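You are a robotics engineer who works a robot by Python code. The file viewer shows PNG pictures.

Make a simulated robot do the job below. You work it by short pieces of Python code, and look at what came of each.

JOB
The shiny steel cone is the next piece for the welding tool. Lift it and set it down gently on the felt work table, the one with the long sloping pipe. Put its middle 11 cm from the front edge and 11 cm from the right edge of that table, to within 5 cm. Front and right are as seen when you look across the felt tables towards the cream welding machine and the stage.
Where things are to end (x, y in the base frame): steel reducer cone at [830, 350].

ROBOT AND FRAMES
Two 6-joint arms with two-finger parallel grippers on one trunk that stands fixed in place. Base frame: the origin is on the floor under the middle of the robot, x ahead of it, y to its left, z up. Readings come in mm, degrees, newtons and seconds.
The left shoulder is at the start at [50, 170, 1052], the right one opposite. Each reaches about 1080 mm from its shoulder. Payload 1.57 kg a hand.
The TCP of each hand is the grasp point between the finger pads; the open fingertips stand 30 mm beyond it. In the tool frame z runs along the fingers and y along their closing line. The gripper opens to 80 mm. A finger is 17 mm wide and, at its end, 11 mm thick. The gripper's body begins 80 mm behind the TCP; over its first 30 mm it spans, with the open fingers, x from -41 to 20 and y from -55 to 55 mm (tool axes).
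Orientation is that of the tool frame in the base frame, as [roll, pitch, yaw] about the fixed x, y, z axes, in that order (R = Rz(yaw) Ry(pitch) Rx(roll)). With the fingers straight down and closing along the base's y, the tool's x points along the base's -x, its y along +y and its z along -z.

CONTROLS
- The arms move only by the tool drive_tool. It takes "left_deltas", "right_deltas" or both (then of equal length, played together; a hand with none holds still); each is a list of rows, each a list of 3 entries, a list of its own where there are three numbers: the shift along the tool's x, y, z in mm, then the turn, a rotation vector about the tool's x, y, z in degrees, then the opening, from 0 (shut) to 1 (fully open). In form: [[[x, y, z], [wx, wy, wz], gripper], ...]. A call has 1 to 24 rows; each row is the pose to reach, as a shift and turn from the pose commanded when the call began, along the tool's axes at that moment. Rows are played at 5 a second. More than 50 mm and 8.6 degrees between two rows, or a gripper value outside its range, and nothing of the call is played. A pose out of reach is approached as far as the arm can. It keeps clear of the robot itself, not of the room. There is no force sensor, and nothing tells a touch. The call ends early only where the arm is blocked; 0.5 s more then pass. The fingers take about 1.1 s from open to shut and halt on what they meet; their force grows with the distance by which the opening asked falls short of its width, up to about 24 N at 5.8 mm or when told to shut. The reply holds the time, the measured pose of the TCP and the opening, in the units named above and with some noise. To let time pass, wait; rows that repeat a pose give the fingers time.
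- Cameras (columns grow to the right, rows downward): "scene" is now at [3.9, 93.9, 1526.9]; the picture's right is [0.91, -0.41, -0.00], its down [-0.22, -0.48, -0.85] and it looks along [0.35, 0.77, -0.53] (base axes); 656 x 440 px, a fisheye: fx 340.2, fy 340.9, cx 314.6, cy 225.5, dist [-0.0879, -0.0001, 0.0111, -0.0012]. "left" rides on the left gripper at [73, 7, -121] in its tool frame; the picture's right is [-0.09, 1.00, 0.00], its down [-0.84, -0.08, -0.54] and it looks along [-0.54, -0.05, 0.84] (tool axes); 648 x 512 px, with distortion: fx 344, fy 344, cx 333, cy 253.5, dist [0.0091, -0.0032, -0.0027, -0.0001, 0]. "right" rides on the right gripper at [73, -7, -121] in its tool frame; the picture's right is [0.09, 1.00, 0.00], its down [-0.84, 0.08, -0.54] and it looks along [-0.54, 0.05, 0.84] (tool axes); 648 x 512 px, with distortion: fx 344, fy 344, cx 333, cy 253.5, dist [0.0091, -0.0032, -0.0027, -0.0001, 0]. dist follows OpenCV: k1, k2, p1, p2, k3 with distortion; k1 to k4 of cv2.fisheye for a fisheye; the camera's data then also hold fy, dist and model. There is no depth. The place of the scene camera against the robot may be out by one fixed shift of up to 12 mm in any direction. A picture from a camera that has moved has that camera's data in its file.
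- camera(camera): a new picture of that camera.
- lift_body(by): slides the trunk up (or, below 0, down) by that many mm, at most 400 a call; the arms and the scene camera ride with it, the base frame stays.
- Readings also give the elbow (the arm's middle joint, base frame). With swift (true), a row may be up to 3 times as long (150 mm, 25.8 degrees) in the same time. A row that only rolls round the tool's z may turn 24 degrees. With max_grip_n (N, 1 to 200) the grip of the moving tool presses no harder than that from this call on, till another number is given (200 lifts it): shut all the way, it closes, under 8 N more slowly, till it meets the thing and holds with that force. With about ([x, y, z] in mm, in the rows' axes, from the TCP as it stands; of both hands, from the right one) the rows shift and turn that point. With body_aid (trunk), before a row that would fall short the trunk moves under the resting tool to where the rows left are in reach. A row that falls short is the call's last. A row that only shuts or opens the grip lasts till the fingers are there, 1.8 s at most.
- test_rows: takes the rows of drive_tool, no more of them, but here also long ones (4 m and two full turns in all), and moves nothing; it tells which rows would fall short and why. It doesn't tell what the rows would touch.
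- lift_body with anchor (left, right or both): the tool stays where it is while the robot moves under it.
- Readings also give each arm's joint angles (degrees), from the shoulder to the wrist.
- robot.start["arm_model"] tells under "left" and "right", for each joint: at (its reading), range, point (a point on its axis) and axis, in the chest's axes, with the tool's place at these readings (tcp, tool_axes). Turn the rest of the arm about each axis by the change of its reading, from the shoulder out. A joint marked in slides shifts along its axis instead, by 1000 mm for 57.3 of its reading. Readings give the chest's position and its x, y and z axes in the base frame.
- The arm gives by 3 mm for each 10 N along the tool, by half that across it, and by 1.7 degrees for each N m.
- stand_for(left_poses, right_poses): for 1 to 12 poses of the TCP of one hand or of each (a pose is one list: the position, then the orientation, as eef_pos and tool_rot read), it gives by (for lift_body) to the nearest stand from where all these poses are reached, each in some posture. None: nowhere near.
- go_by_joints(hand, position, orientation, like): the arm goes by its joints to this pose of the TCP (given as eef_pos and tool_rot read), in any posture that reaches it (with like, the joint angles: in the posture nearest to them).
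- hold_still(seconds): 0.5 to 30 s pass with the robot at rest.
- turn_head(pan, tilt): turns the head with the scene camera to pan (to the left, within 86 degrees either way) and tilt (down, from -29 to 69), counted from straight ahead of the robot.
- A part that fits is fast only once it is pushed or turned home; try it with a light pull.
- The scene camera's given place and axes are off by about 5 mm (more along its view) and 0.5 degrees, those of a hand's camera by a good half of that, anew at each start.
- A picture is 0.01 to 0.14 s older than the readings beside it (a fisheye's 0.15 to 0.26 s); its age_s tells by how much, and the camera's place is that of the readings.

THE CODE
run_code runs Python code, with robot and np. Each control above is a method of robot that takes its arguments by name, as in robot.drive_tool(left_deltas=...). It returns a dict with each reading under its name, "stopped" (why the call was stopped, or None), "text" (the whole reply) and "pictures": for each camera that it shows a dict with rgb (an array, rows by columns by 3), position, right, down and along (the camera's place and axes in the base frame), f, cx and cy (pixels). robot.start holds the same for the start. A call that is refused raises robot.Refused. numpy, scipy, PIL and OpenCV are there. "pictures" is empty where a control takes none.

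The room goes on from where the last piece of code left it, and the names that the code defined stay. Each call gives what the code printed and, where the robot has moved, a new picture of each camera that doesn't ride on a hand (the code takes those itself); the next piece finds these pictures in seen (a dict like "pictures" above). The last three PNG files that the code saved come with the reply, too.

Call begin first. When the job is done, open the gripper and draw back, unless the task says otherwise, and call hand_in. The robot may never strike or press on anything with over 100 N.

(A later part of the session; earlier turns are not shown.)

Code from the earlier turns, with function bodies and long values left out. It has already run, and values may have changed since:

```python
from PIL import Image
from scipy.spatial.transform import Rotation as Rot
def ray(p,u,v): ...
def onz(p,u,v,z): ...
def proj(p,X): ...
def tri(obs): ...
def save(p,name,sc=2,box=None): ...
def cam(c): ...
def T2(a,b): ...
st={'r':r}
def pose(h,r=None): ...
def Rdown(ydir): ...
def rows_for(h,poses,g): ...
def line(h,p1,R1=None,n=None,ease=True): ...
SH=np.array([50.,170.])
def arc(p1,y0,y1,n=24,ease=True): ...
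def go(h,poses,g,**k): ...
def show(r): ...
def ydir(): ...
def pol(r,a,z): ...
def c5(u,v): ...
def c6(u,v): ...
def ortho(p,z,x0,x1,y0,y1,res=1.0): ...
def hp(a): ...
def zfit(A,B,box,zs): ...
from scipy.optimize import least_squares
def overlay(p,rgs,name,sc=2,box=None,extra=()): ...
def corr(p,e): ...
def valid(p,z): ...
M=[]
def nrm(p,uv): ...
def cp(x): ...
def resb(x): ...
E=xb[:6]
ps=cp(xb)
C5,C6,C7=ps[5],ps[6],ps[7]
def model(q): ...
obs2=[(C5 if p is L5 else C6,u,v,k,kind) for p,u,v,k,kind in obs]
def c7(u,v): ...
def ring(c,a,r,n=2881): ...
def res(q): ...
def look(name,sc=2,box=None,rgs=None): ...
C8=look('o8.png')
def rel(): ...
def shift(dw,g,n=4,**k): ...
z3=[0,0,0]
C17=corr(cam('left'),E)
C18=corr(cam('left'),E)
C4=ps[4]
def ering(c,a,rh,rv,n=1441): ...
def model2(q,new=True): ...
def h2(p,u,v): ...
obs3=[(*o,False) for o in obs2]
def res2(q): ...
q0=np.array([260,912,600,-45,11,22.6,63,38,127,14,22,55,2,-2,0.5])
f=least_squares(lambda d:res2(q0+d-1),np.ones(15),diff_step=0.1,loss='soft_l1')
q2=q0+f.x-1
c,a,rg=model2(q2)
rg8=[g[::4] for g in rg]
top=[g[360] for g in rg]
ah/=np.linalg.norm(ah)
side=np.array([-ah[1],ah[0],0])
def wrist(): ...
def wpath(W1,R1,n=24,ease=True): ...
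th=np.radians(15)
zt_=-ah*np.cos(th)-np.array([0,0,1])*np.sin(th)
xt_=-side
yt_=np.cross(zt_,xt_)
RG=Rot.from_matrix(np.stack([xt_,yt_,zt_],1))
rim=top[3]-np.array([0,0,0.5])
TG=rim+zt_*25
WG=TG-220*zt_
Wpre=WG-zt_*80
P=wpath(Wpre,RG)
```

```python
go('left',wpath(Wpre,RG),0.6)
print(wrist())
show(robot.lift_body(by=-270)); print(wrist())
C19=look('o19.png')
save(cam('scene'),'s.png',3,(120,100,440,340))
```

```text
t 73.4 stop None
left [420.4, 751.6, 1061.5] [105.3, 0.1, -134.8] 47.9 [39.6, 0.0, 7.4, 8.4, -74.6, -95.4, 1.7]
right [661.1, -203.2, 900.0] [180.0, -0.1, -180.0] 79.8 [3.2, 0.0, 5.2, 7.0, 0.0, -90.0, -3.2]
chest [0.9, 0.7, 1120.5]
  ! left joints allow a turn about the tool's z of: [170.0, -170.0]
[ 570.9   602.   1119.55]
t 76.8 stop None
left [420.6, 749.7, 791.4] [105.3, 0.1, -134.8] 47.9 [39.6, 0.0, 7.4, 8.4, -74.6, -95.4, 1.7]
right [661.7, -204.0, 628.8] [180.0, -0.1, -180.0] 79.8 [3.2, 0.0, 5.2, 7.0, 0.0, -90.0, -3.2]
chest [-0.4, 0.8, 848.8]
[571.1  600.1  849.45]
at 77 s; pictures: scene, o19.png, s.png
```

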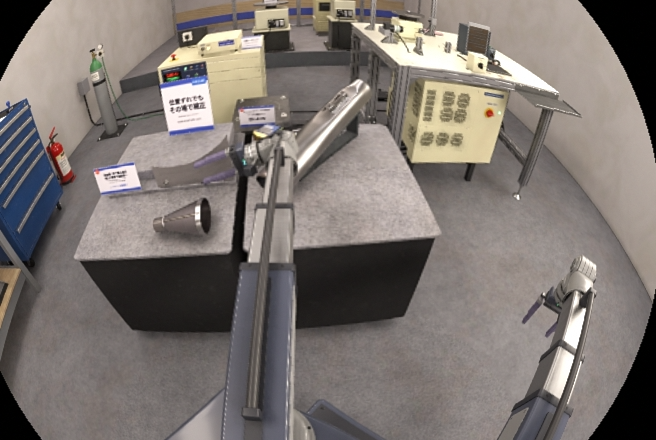

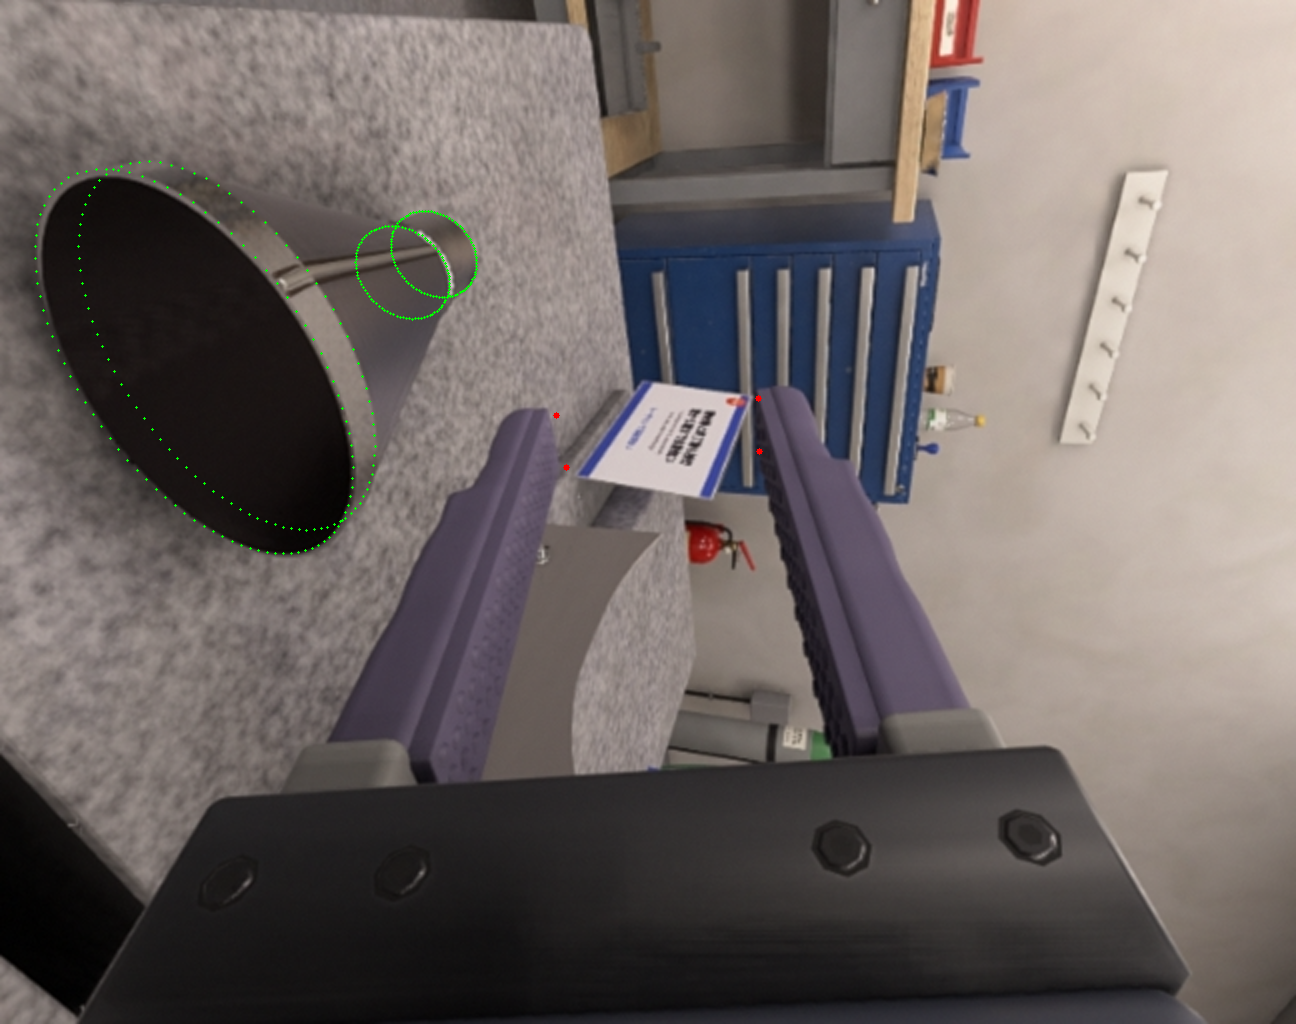

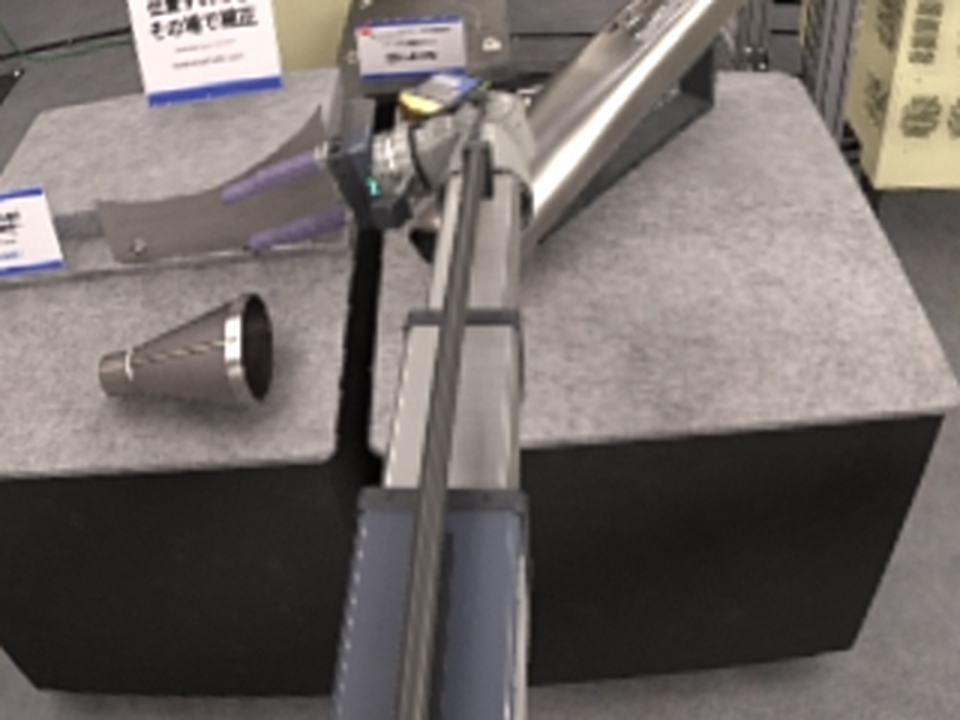

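```python
def relg():
    p,R=pose('left'); print('rim in tool',R.inv().apply(rim-p),'wrist',wrist())
show(robot.lift_body(by=-80)); relg()
show(robot.lift_body(by=-30)); relg()
C20=look('o20.png')
save(cam('scene'),'s.png',3,(120,70,440,310))
```

```text
t 78.3 stop None
left [419.8, 750.1, 710.4] [105.3, 0.2, -134.9] 47.9 [39.6, 0.0, 7.4, 8.4, -74.5, -95.4, 1.7]
right [662.8, -204.9, 549.4] [180.0, -0.1, -180.0] 79.8 [3.2, 0.0, 5.2, 7.0, 0.0, -90.0, -3.2]
chest [1.2, 0.5, 768.6]
rim in tool [ -1.76 -25.04  61.18] wrist [569.97 600.17 768.45]
t 79.4 stop None
left [419.2, 751.1, 681.0] [105.3, 0.2, -134.8] 47.9 [39.6, 0.0, 7.4, 8.4, -74.7, -95.3, 1.7]
right [661.9, -204.9, 517.9] [180.0, -0.1, -180.0] 79.8 [3.3, 0.0, 5.2, 7.0, 0.0, -90.0, -3.3]
chest [0.3, -0.7, 739.8]
rim in tool [-1.67  3.01 52.33] wrist [569.63 601.43 739.05]
at 79 s; pictures: scene, o20.png, s.png
```

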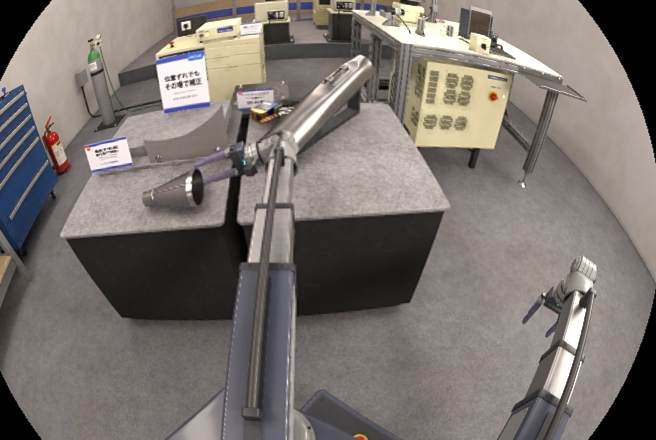

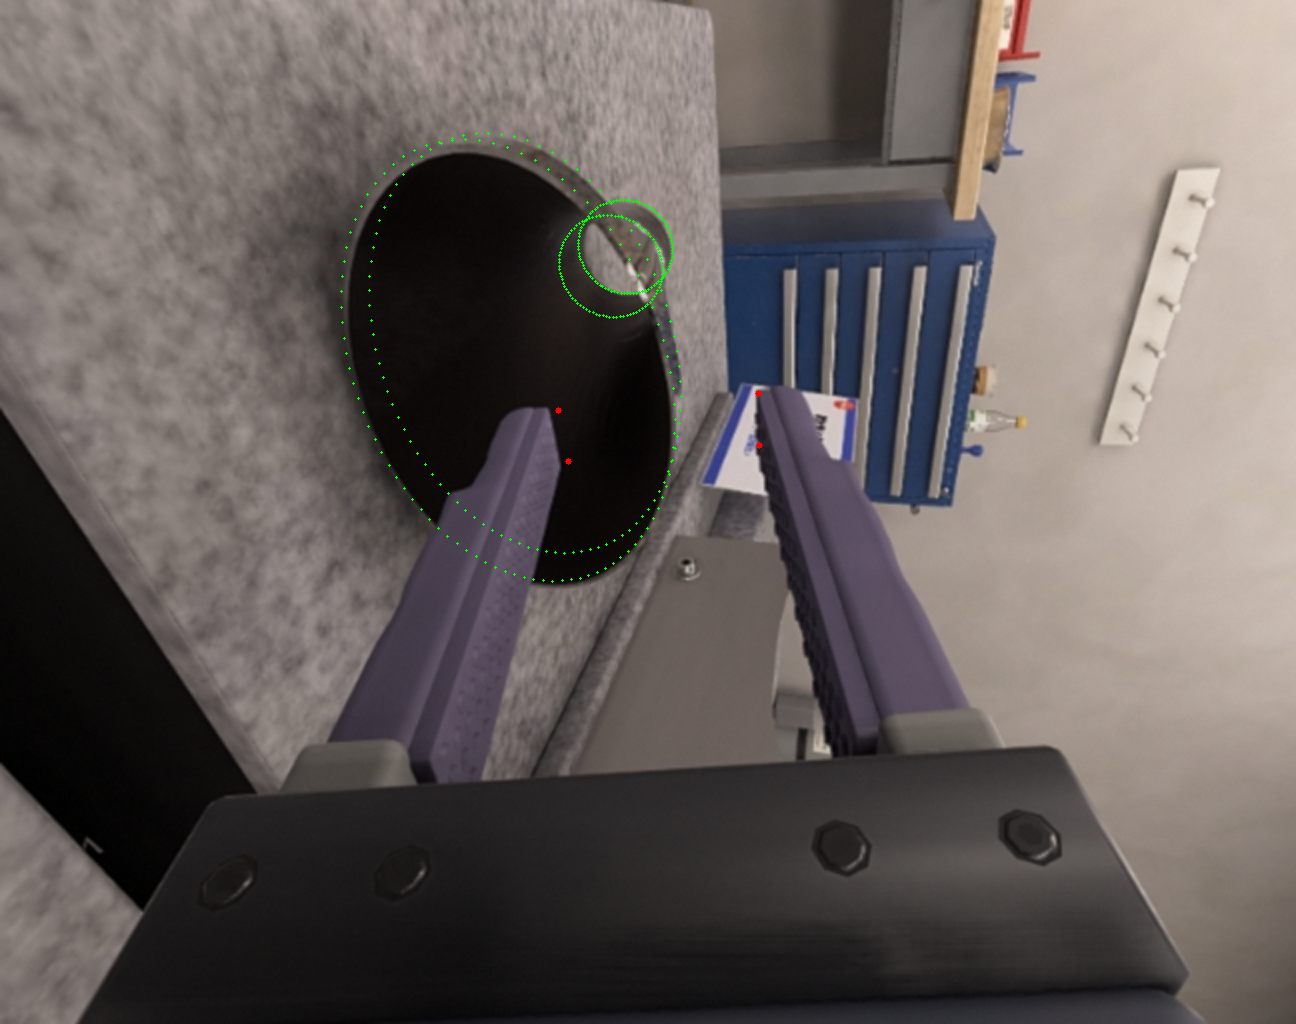

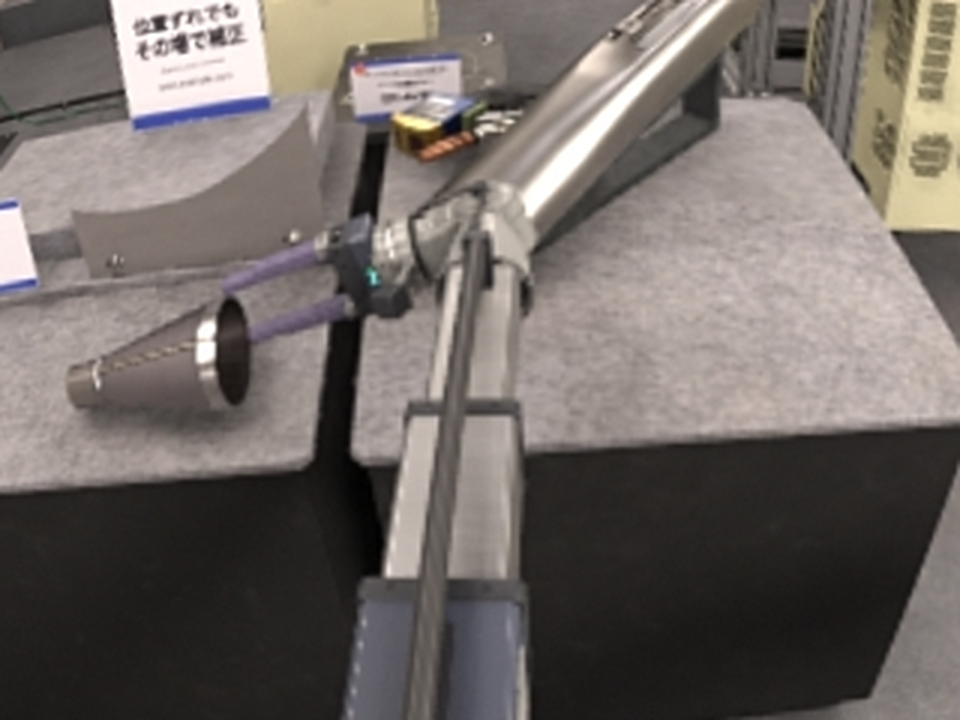

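```python
shift(-ah*35,0.6,n=10); relg()
C21=look('o21.png')
```

```text
t 81.8 stop None
left [395.3, 777.1, 681.3] [105.4, 0.1, -134.8] 47.9 [42.6, 0.0, 7.3, 8.3, -74.6, -92.5, 0.9]
right [662.1, -204.5, 517.9] [180.0, -0.1, -180.0] 79.8 [3.2, 0.0, 5.2, 7.0, 0.0, -90.0, -3.2]
chest [0.3, -0.6, 739.8]
  ! left joints allow a turn about the tool's z of: [170.0, -170.0]
rim in tool [-0.08 -6.55 18.39] wrist [545.73 627.57 739.72]
at 82 s; pictures: scene, o21.png
```

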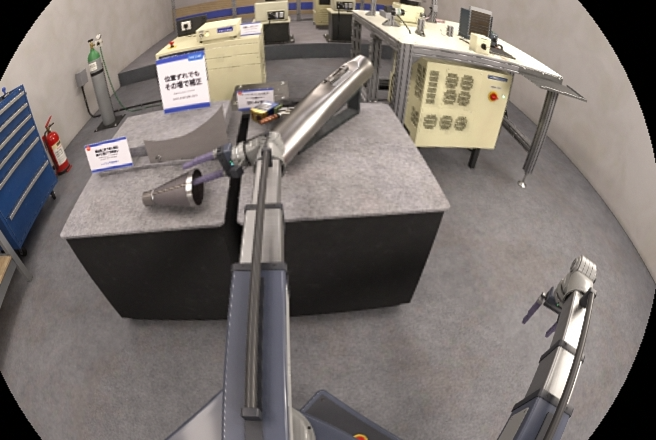

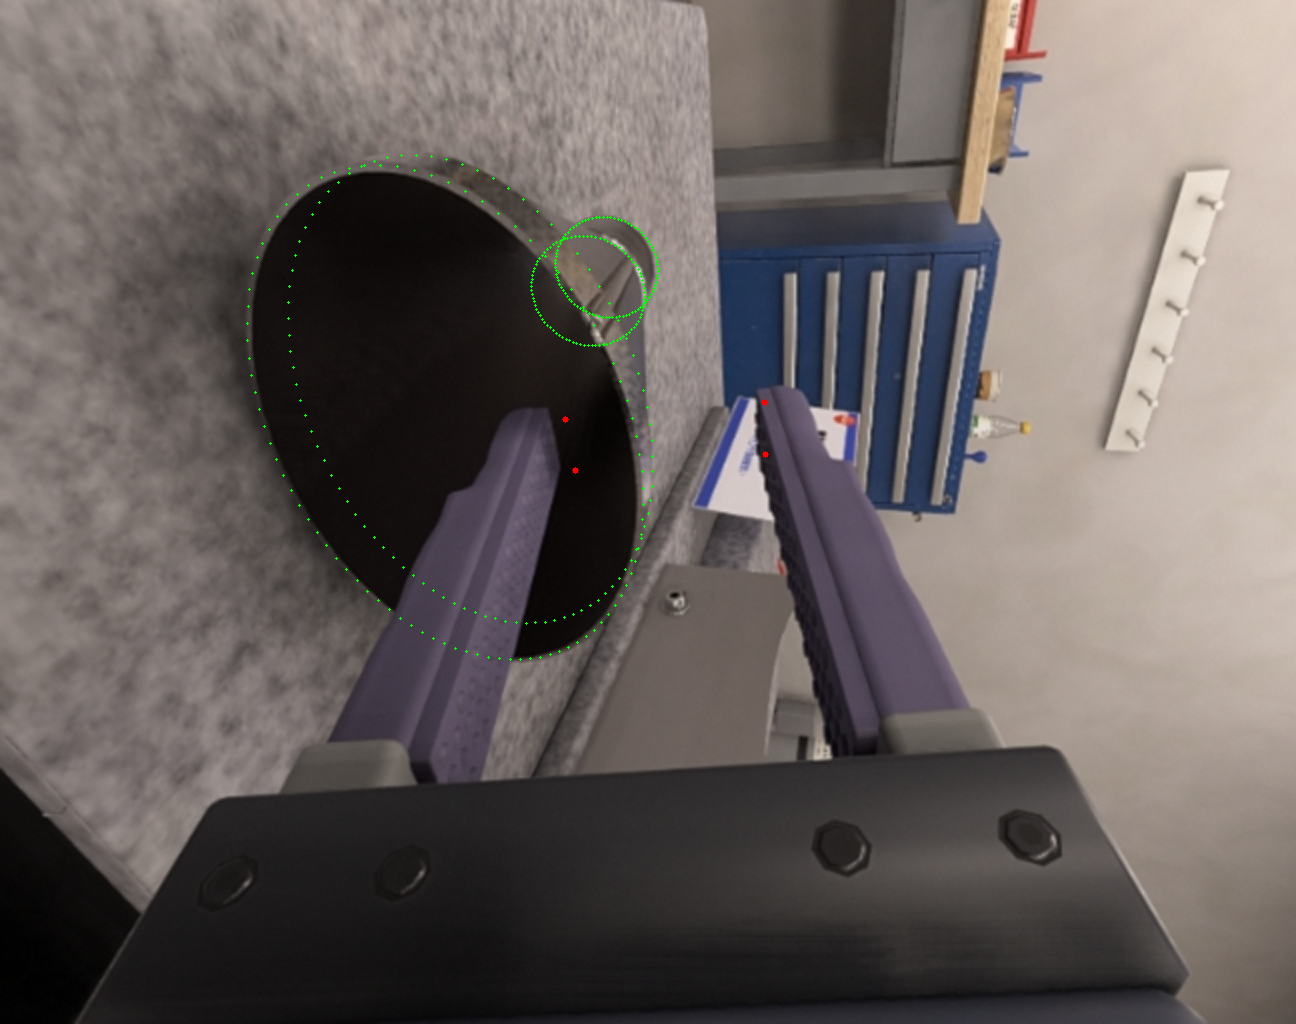

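```python
show(robot.lift_body(by=-13)); relg()
shift(-ah*20,0.6,n=7); relg()
C22=look('o22.png')
```

```text
t 82.5 stop None
left [395.9, 776.3, 667.6] [105.3, 0.2, -134.7] 47.9 [42.6, 0.0, 7.3, 8.3, -74.7, -92.5, 0.9]
right [661.7, -204.4, 506.5] [180.0, -0.1, -180.0] 79.8 [3.2, 0.0, 5.2, 7.0, 0.0, -90.0, -3.2]
chest [1.5, 0.7, 727.2]
rim in tool [-0.28  6.9  15.72] wrist [546.59 626.89 725.65]
t 84.8 stop None
left [383.2, 790.4, 666.9] [105.3, 0.2, -134.7] 47.9 [44.3, 0.0, 7.3, 8.3, -74.7, -90.9, 0.5]
right [661.6, -205.4, 505.9] [180.0, -0.1, -180.0] 79.8 [3.2, 0.0, 5.2, 7.0, 0.0, -90.0, -3.2]
chest [1.5, 0.7, 727.7]
  ! left joints allow a turn about the tool's z of: [170.0, -170.0]
rim in tool [ 0.81  2.58 -2.74] wrist [533.89 640.99 724.95]
at 85 s; pictures: scene, o22.png
```

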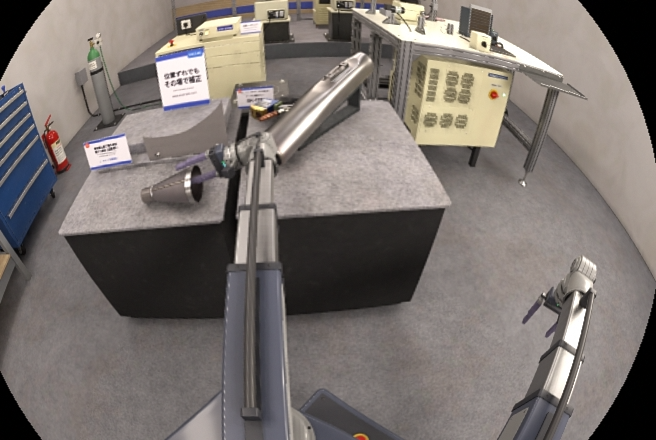

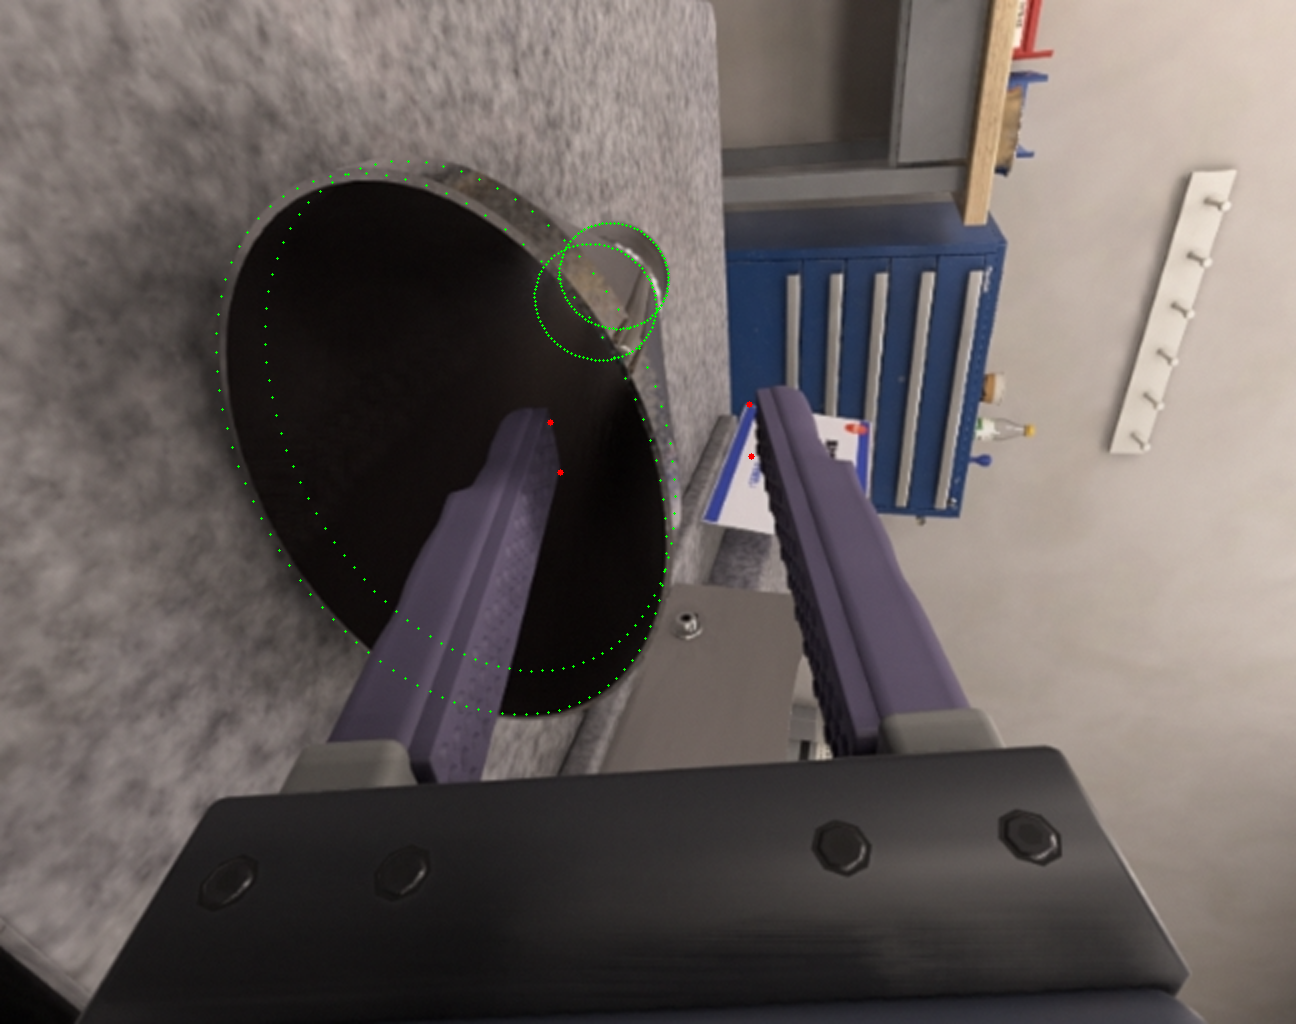

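```python
shift(-ah*25,0.6,n=8); relg()
show(robot.lift_body(by=-3)); relg()
show(robot.drive_tool(left_deltas=[[z3,z3,0.22]]*2)); relg()
C23=look('o23.png'); save(C23,'l23.png',4,(220,130,460,400))
```

```text
t 86.9 stop None
left [364.2, 807.9, 669.2] [105.3, 0.2, -134.7] 47.9 [46.5, 0.0, 7.3, 8.3, -74.7, -88.7, -0.1]
right [661.6, -205.4, 505.9] [180.0, -0.1, -180.0] 79.8 [3.2, 0.0, 5.2, 7.0, 0.0, -90.0, -3.2]
chest [1.5, 0.7, 727.7]
  ! left joints allow a turn about the tool's z of: [170.0, -170.0]
rim in tool [ -0.11  -6.46 -27.04] wrist [514.89 658.49 727.25]
t 87.7 stop None
left [364.7, 809.5, 664.2] [105.3, 0.2, -134.7] 47.9 [46.4, 0.0, 7.3, 8.3, -74.7, -88.8, -0.1]
right [660.7, -202.7, 502.8] [180.0, -0.1, -180.0] 79.8 [3.2, 0.0, 5.2, 7.0, 0.0, -90.0, -3.2]
chest [-0.1, 0.7, 724.1]
rim in tool [  1.36  -1.83 -29.1 ] wrist [515.39 660.09 722.25]
t 88.9 stop None
left [364.4, 809.6, 664.4] [105.3, 0.2, -134.7] 17.9 [46.5, 0.0, 7.3, 8.3, -74.7, -88.8, -0.1]
right [660.7, -202.7, 503.0] [180.0, -0.1, -180.0] 79.8 [3.2, 0.0, 5.2, 7.0, 0.0, -90.0, -3.2]
chest [-0.1, 0.7, 724.2]
  ! left joints allow a turn about the tool's z of: [170.0, -170.0]
rim in tool [  1.22  -2.1  -29.32] wrist [515.09 660.19 722.45]
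at 89 s; pictures: scene, o23.png, l23.png
```

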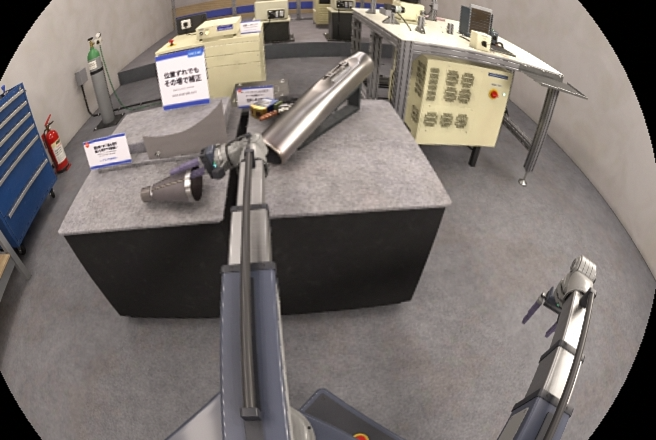

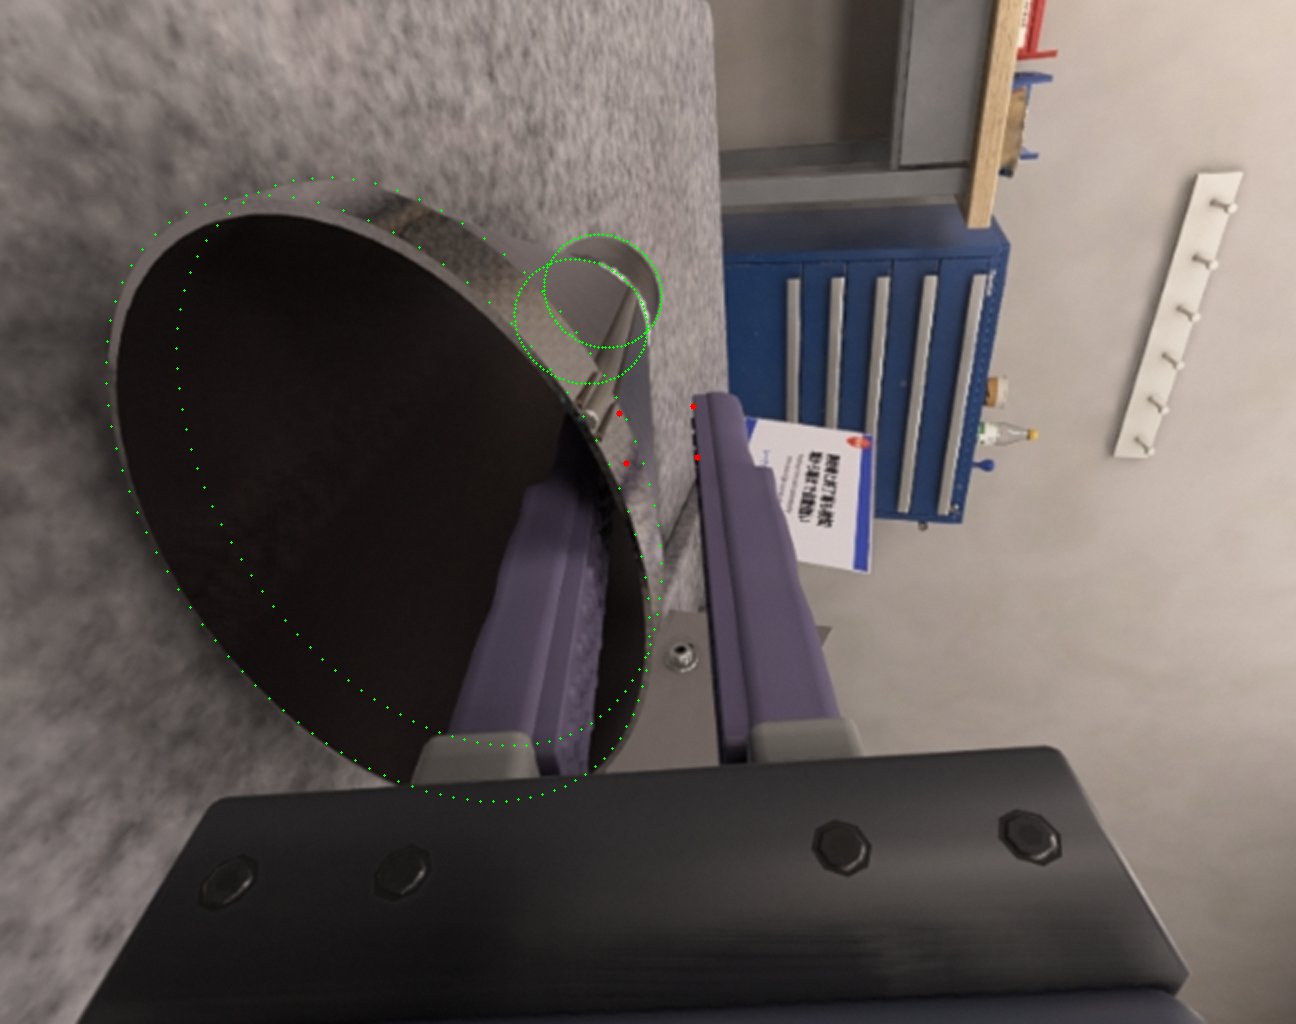

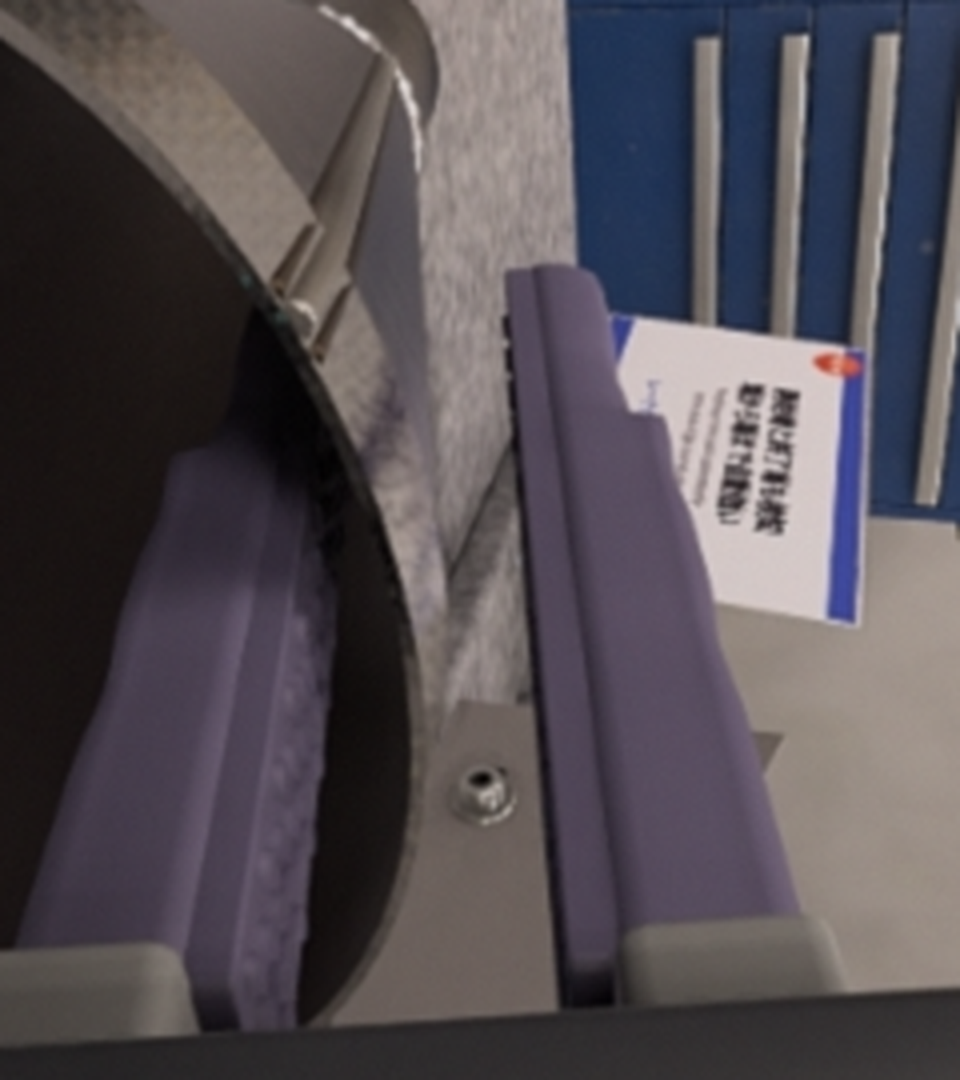

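```python
show(robot.drive_tool(left_deltas=[[z3,z3,g] for g in(0.17,0.12,0.08,0.04,0,0,0)])); relg()
C24=look('o24.png'); pg,Rg=pose('left'); chest_g=st['r']['chest position'][2]
show(robot.lift_body(by=12)); show(robot.hold_still(seconds=1))
C25=look('o25.png')
print(np.abs(C25['rgb'].astype(int)-C24['rgb'])[100:380,60:330].mean())
```

```text
t 91.4 stop None
left [362.8, 808.5, 662.7] [105.7, 0.0, -134.7] 5.1 [46.5, 0.0, 7.3, 8.3, -74.3, -88.7, -0.2]
right [660.7, -202.7, 503.1] [180.0, -0.1, -180.0] 79.8 [3.2, 0.0, 5.2, 7.0, 0.0, -90.0, -3.2]
chest [-0.2, 0.6, 724.3]
  ! left joints allow a turn about the tool's z of: [170.0, -170.0]
rim in tool [ -0.67  -0.77 -30.11] wrist [513.34 659.53 722.23]
t 92.1 stop None
left [363.4, 807.5, 676.7] [105.5, 0.1, -134.8] 5.1 [46.5, 0.0, 7.3, 8.3, -74.5, -88.8, -0.3]
right [662.0, -203.7, 515.6] [180.0, -0.1, -180.0] 79.8 [3.3, 0.0, 5.2, 7.0, 0.0, -90.1, -3.3]
chest [1.3, 0.1, 735.7]
t 93.1 stop None
left [363.6, 807.6, 676.4] [105.4, 0.1, -134.8] 5.1 [46.5, 0.0, 7.3, 8.3, -74.6, -88.8, -0.3]
right [662.0, -203.8, 515.1] [180.0, -0.1, -180.0] 79.8 [3.3, 0.0, 5.2, 7.0, 0.0, -90.0, -3.3]
chest [1.4, 0.1, 735.2]
6.797689594356261
at 93 s; pictures: scene, o24.png, o25.png
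```

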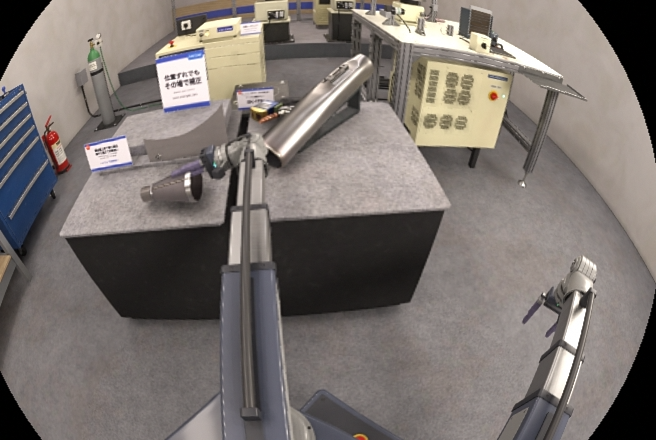

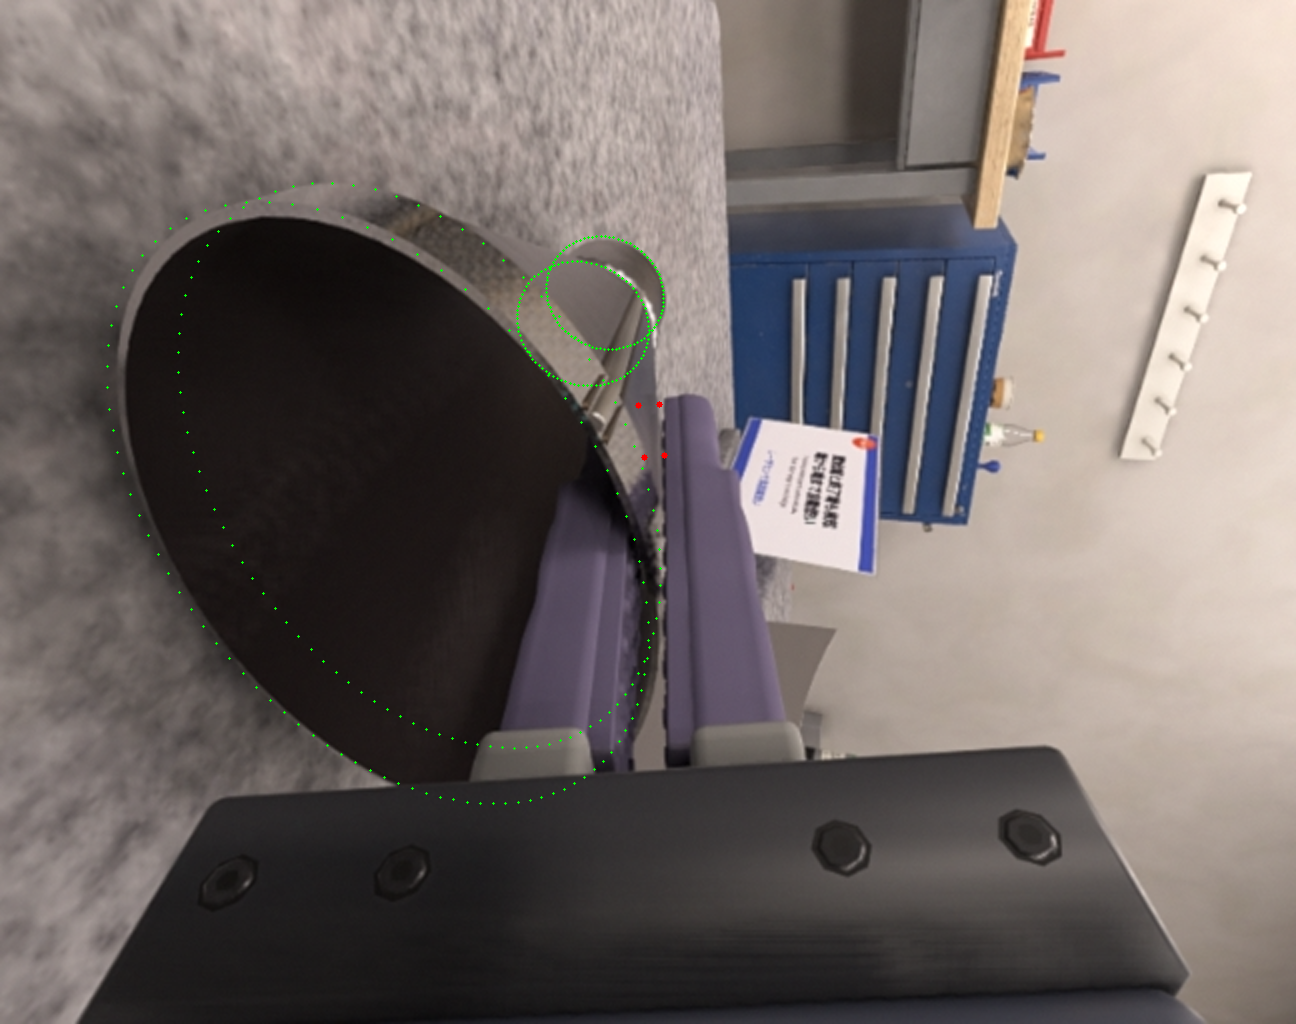

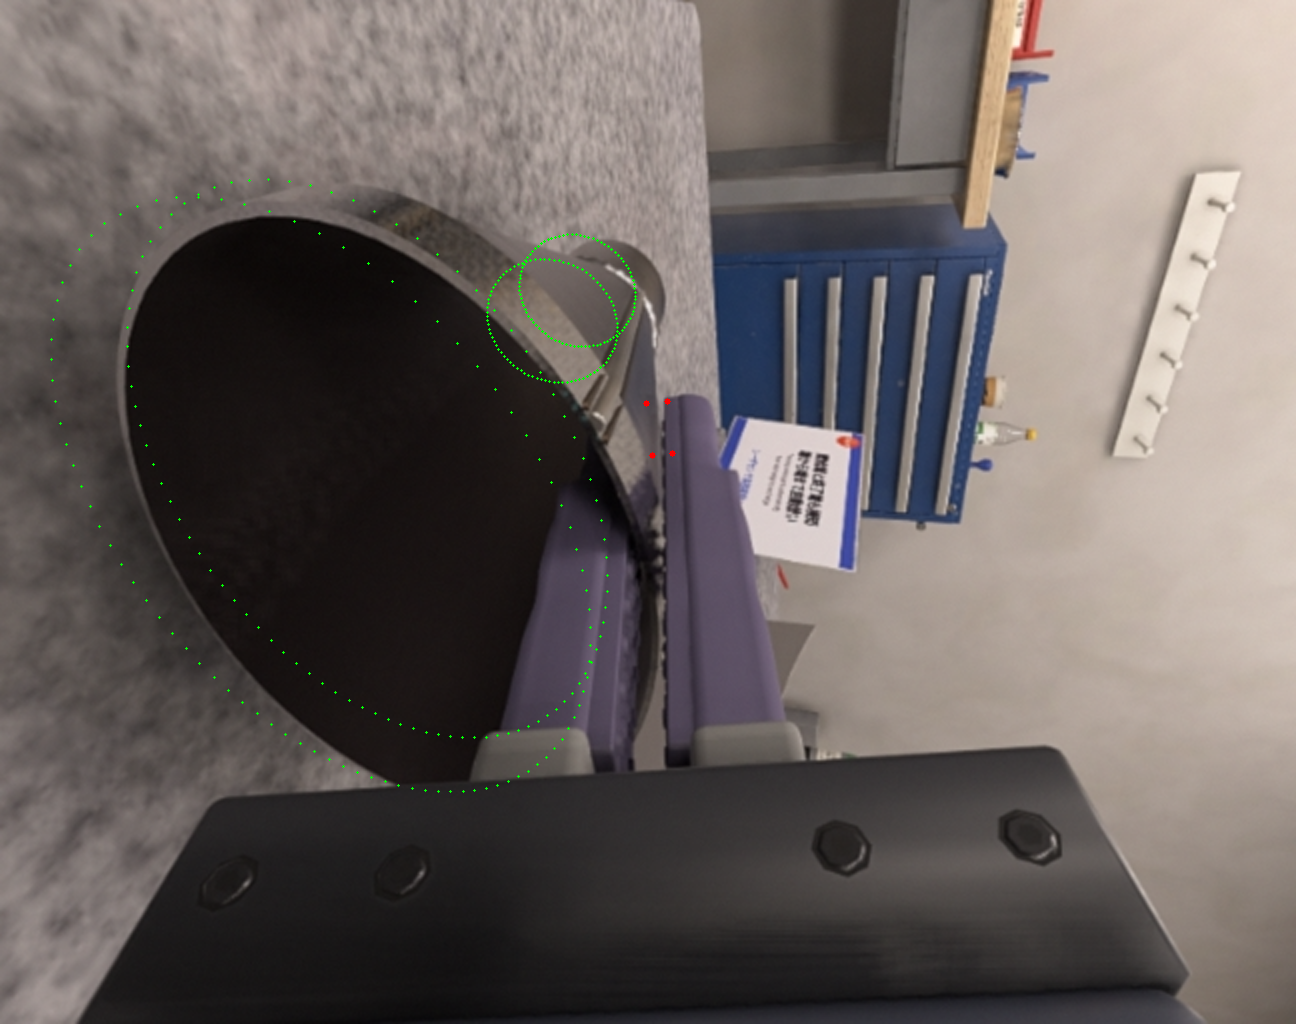

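```python
show(robot.lift_body(by=170))
C26=cam('left'); save(C26,'l26.png',1.5)
# heights of the two tables separately
def hitz(x,m,z):
    ps_=cp(x);return onz(ps_[m[0]],*m[2],z),onz(ps_[m[1]],*m[3],z)
zl=[];zr=[]
for m in M[::3]:
    if np.linalg.norm(ps[m[0]]['position']-ps[m[1]]['position'])<200: continue
    X,e=tri([(ps[m[0]],*m[2]),(ps[m[1]],*m[3])])
    (zr if (X[0]-370)*0.707-(X[1]-635)*0.707>0 else zl).append(X[2])
print('left',np.median(zl),len(zl),'right',np.median(zr),len(zr))
Image.fromarray(ortho(ps[2],578,650,1050,130,530,0.5)[::-1]).save('ort.png')
def e(i,u,v): return onz(ps[i],u/1.5,v/1.5,578)[:2]
F=[e(3,393,2),e(3,316,275),e(4,346,120),e(4,339,300)]
Rr=[e(3,400,345),e(3,640,436),e(2,490,173),e(2,620,277)]
def fitl(P):
    P=np.array(P);m=P.mean(0);d=np.linalg.svd(P-m)[2][0];return m,d,(P-m)@np.array([-d[1],d[0]])
mF,dF,eF=fitl(F);mR,dR,eR=fitl(Rr);print(dF,eF,dR,eR)
t=np.linalg.solve(np.stack([dF,-dR],1),mR-mF);corner=mF+t[0]*dF
dF=dF*np.sign(dF[1]);dR=dR*np.sign(dR[1]);print('corner',corner,'target',corner+110*dF+110*dR,np.degrees(np.arctan2(dR[1],dR[0])))
```

```text
t 95.7 stop None
left [364.5, 808.7, 845.9] [105.4, 0.1, -134.8] 5.1 [46.4, 0.0, 7.3, 8.3, -74.6, -88.8, -0.3]
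right [662.8, -204.8, 685.5] [180.0, -0.1, -180.0] 79.8 [3.2, 0.0, 5.2, 7.0, 0.0, -90.0, -3.2]
chest [0.1, 0.2, 905.8]
left 578.4090434012915 14 right 578.558697496933 357
[ 0.71 -0.71] [-1.12  0.14  0.42  0.57] [0.71 0.71] [-3.98  0.05  2.09  1.85]
corner [826.35 192.34] target [826.68 347.79] 44.837046349101605
at 96 s; pictures: scene, l26.png, ort.png
```

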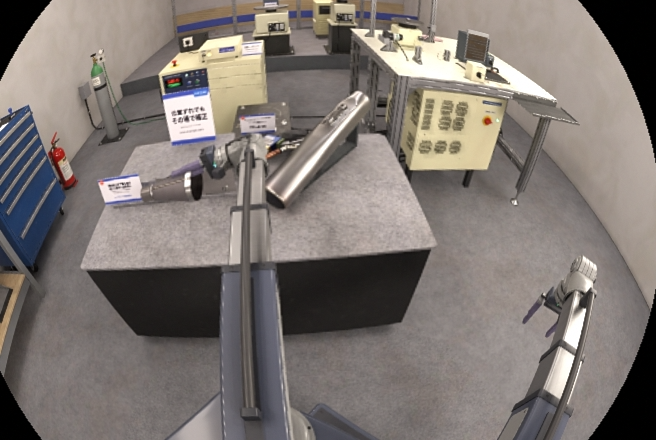

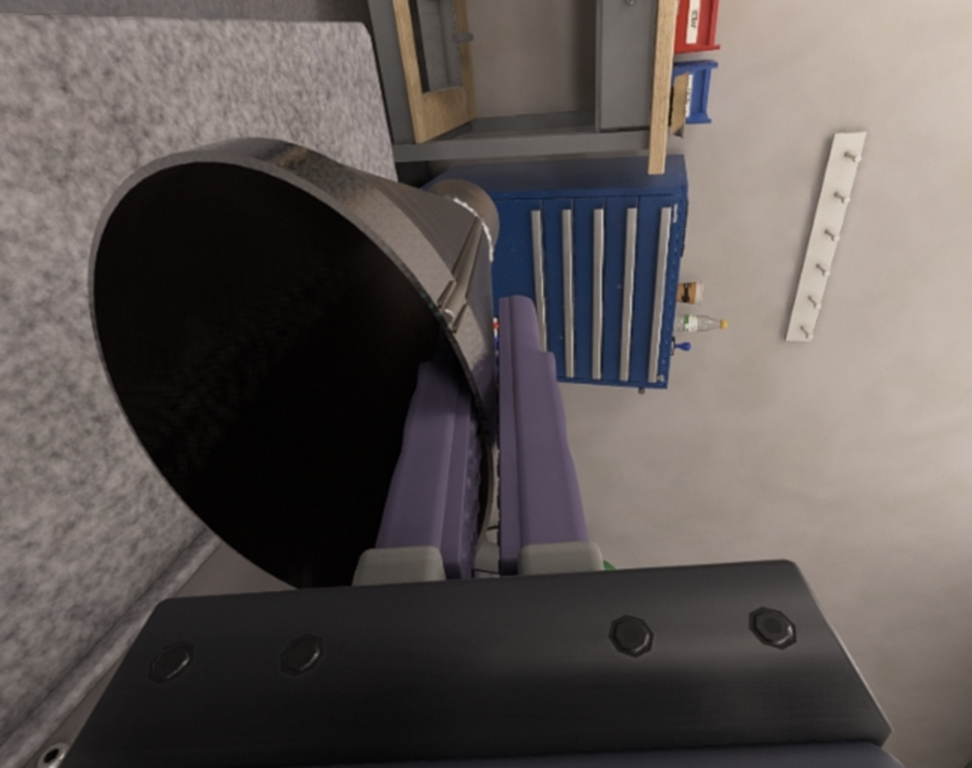

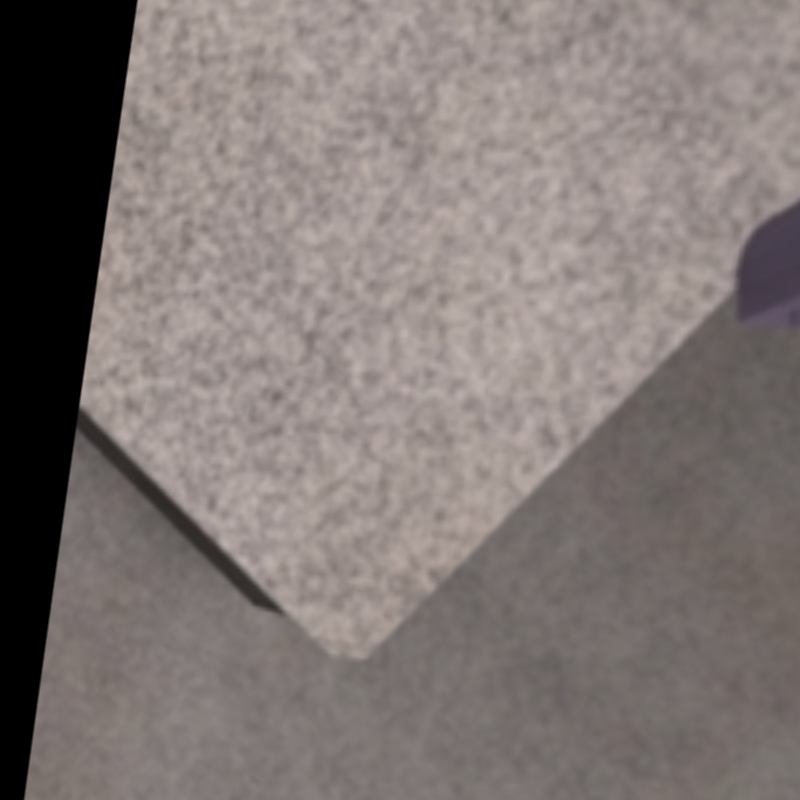

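```python
pg_=np.array([363.6,808.2,663.5]); _,Rn=pose('left')
mid_t=Rn.inv().apply(c+a*95-pg_)
rg_t=[Rn.inv().apply(g-pg_) for g in rg8]
RF=Rot.from_euler('z',-90,degrees=True)*Rn
TF=np.array([829,350,0])-RF.apply(mid_t); WF=TF-220*RF.as_matrix()[:,2]
print(mid_t,TF,WF)
P=wpath(WF,RF,n=72,ease=False)
mids=np.array([p+R.apply(mid_t) for p,R in P]); print(mids[::8])
print(robot.test_rows(left_deltas=rows_for('left',P[2::3],0))['text'])
for k in(23,47):
    p,R=P[k]; go('left',wpath(p-220*R.as_matrix()[:,2],R),0)
C27=cam('left'); save(C27,'l27.png',1.5)
```

```text
[ -0.56 -34.85  64.26] [791.4  313.06  50.67] [641.88 162.63 109.09]
[[336.45 844.17 795.23]
 [407.58 822.17 795.23]
 [477.87 791.14 795.23]
 [545.97 750.97 795.23]
 [610.46 701.72 795.23]
 [669.94 643.75 795.23]
 [723.05 577.59 795.23]
 [768.48 504.07 795.23]
 [805.06 424.18 795.23]]
every row is in reach
t 101.0 stop None
left [550.0, 705.8, 846.0] [105.3, 0.0, -164.5] 5.1 [30.7, 0.0, 6.6, 7.5, -74.2, -75.3, -4.0]
right [663.0, -204.9, 685.4] [180.0, -0.1, -180.0] 79.8 [3.2, 0.0, 5.2, 7.0, 0.0, -90.0, -3.2]
chest [0.3, -0.0, 905.9]
  ! left joints allow a turn about the tool's z of: [160.0, -170.0]
t 106.4 stop None
left [703.2, 534.7, 846.9] [105.5, 0.2, 165.2] 5.1 [14.9, 0.0, 5.8, 6.7, -72.3, -61.4, -8.3]
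right [663.1, -205.1, 685.2] [179.9, -0.1, -180.0] 79.8 [3.2, 0.0, 5.2, 7.0, 0.0, -90.0, -3.2]
chest [0.5, -0.3, 905.9]
  ! left joints allow a turn about the tool's z of: [160.0, -180.0]
at 106 s; pictures: scene, l27.png
```

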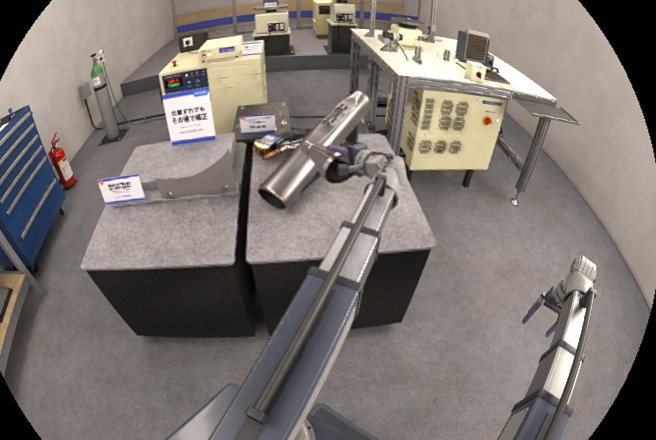

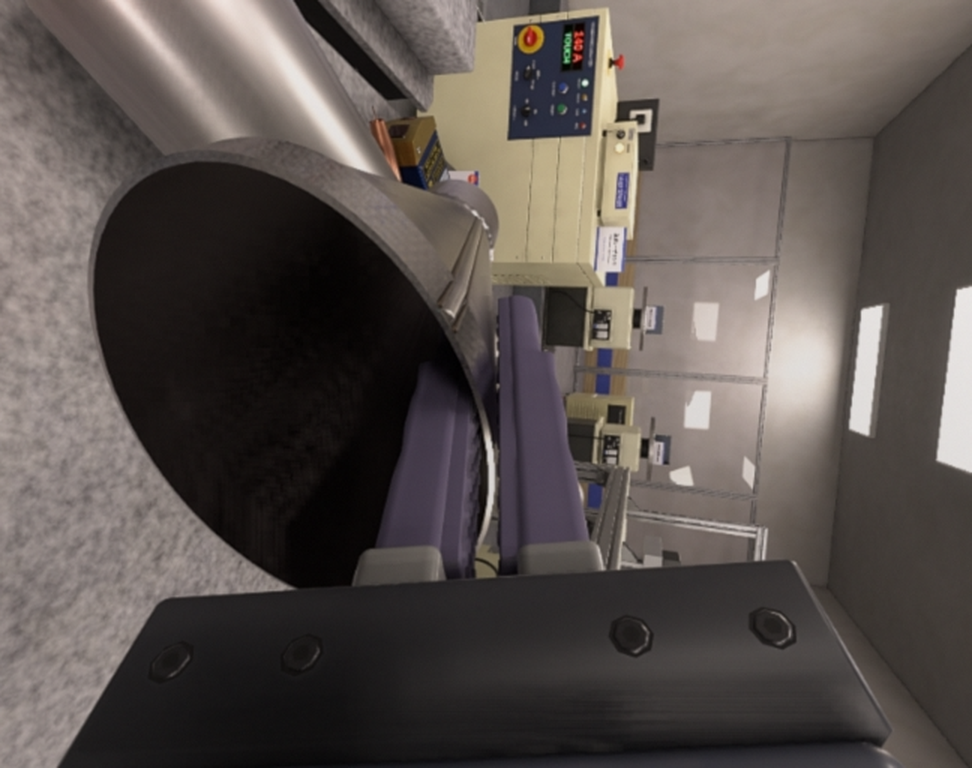

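```python
go('left',wpath(WF,RF),0)
def held():
    p,R=pose('left'); g=[p+R.apply(x) for x in rg_t]; print('mid',p+R.apply(mid_t),'lowest',[round(x[:,2].min(),1) for x in g]); return g
held()
show(robot.lift_body(by=-158)); g=held()
C28=look('o28.png',rgs=g)
save(cam('scene'),'s.png',4,(280,110,480,270))
```

```text
t 111.3 stop None
left [789.3, 312.1, 846.0] [105.5, 0.1, 135.2] 5.1 [-0.8, 0.0, 5.0, 5.8, -69.0, -47.8, -14.4]
right [663.1, -205.3, 685.1] [179.9, -0.1, -180.0] 79.8 [3.2, 0.0, 5.2, 7.0, 0.0, -90.0, -3.2]
chest [1.3, 0.4, 905.6]
  ! left joints allow a turn about the tool's z of: [150.0, -180.0]
mid [826.84 348.97 795.24] lowest [np.float64(758.5), np.float64(763.7), np.float64(759.3), np.float64(761.4)]
t 113.6 stop None
left [789.6, 311.8, 688.9] [105.5, 0.1, 135.2] 5.1 [-0.8, 0.0, 5.0, 5.8, -69.0, -47.9, -14.4]
right [661.4, -204.5, 527.8] [179.9, -0.1, -180.0] 79.8 [3.2, 0.0, 5.2, 7.0, 0.0, -90.0, -3.2]
chest [-0.7, -0.1, 747.9]
mid [827.14 348.67 638.14] lowest [np.float64(601.4), np.float64(606.6), np.float64(602.2), np.float64(604.3)]
at 114 s; pictures: scene, o28.png, s.png
```

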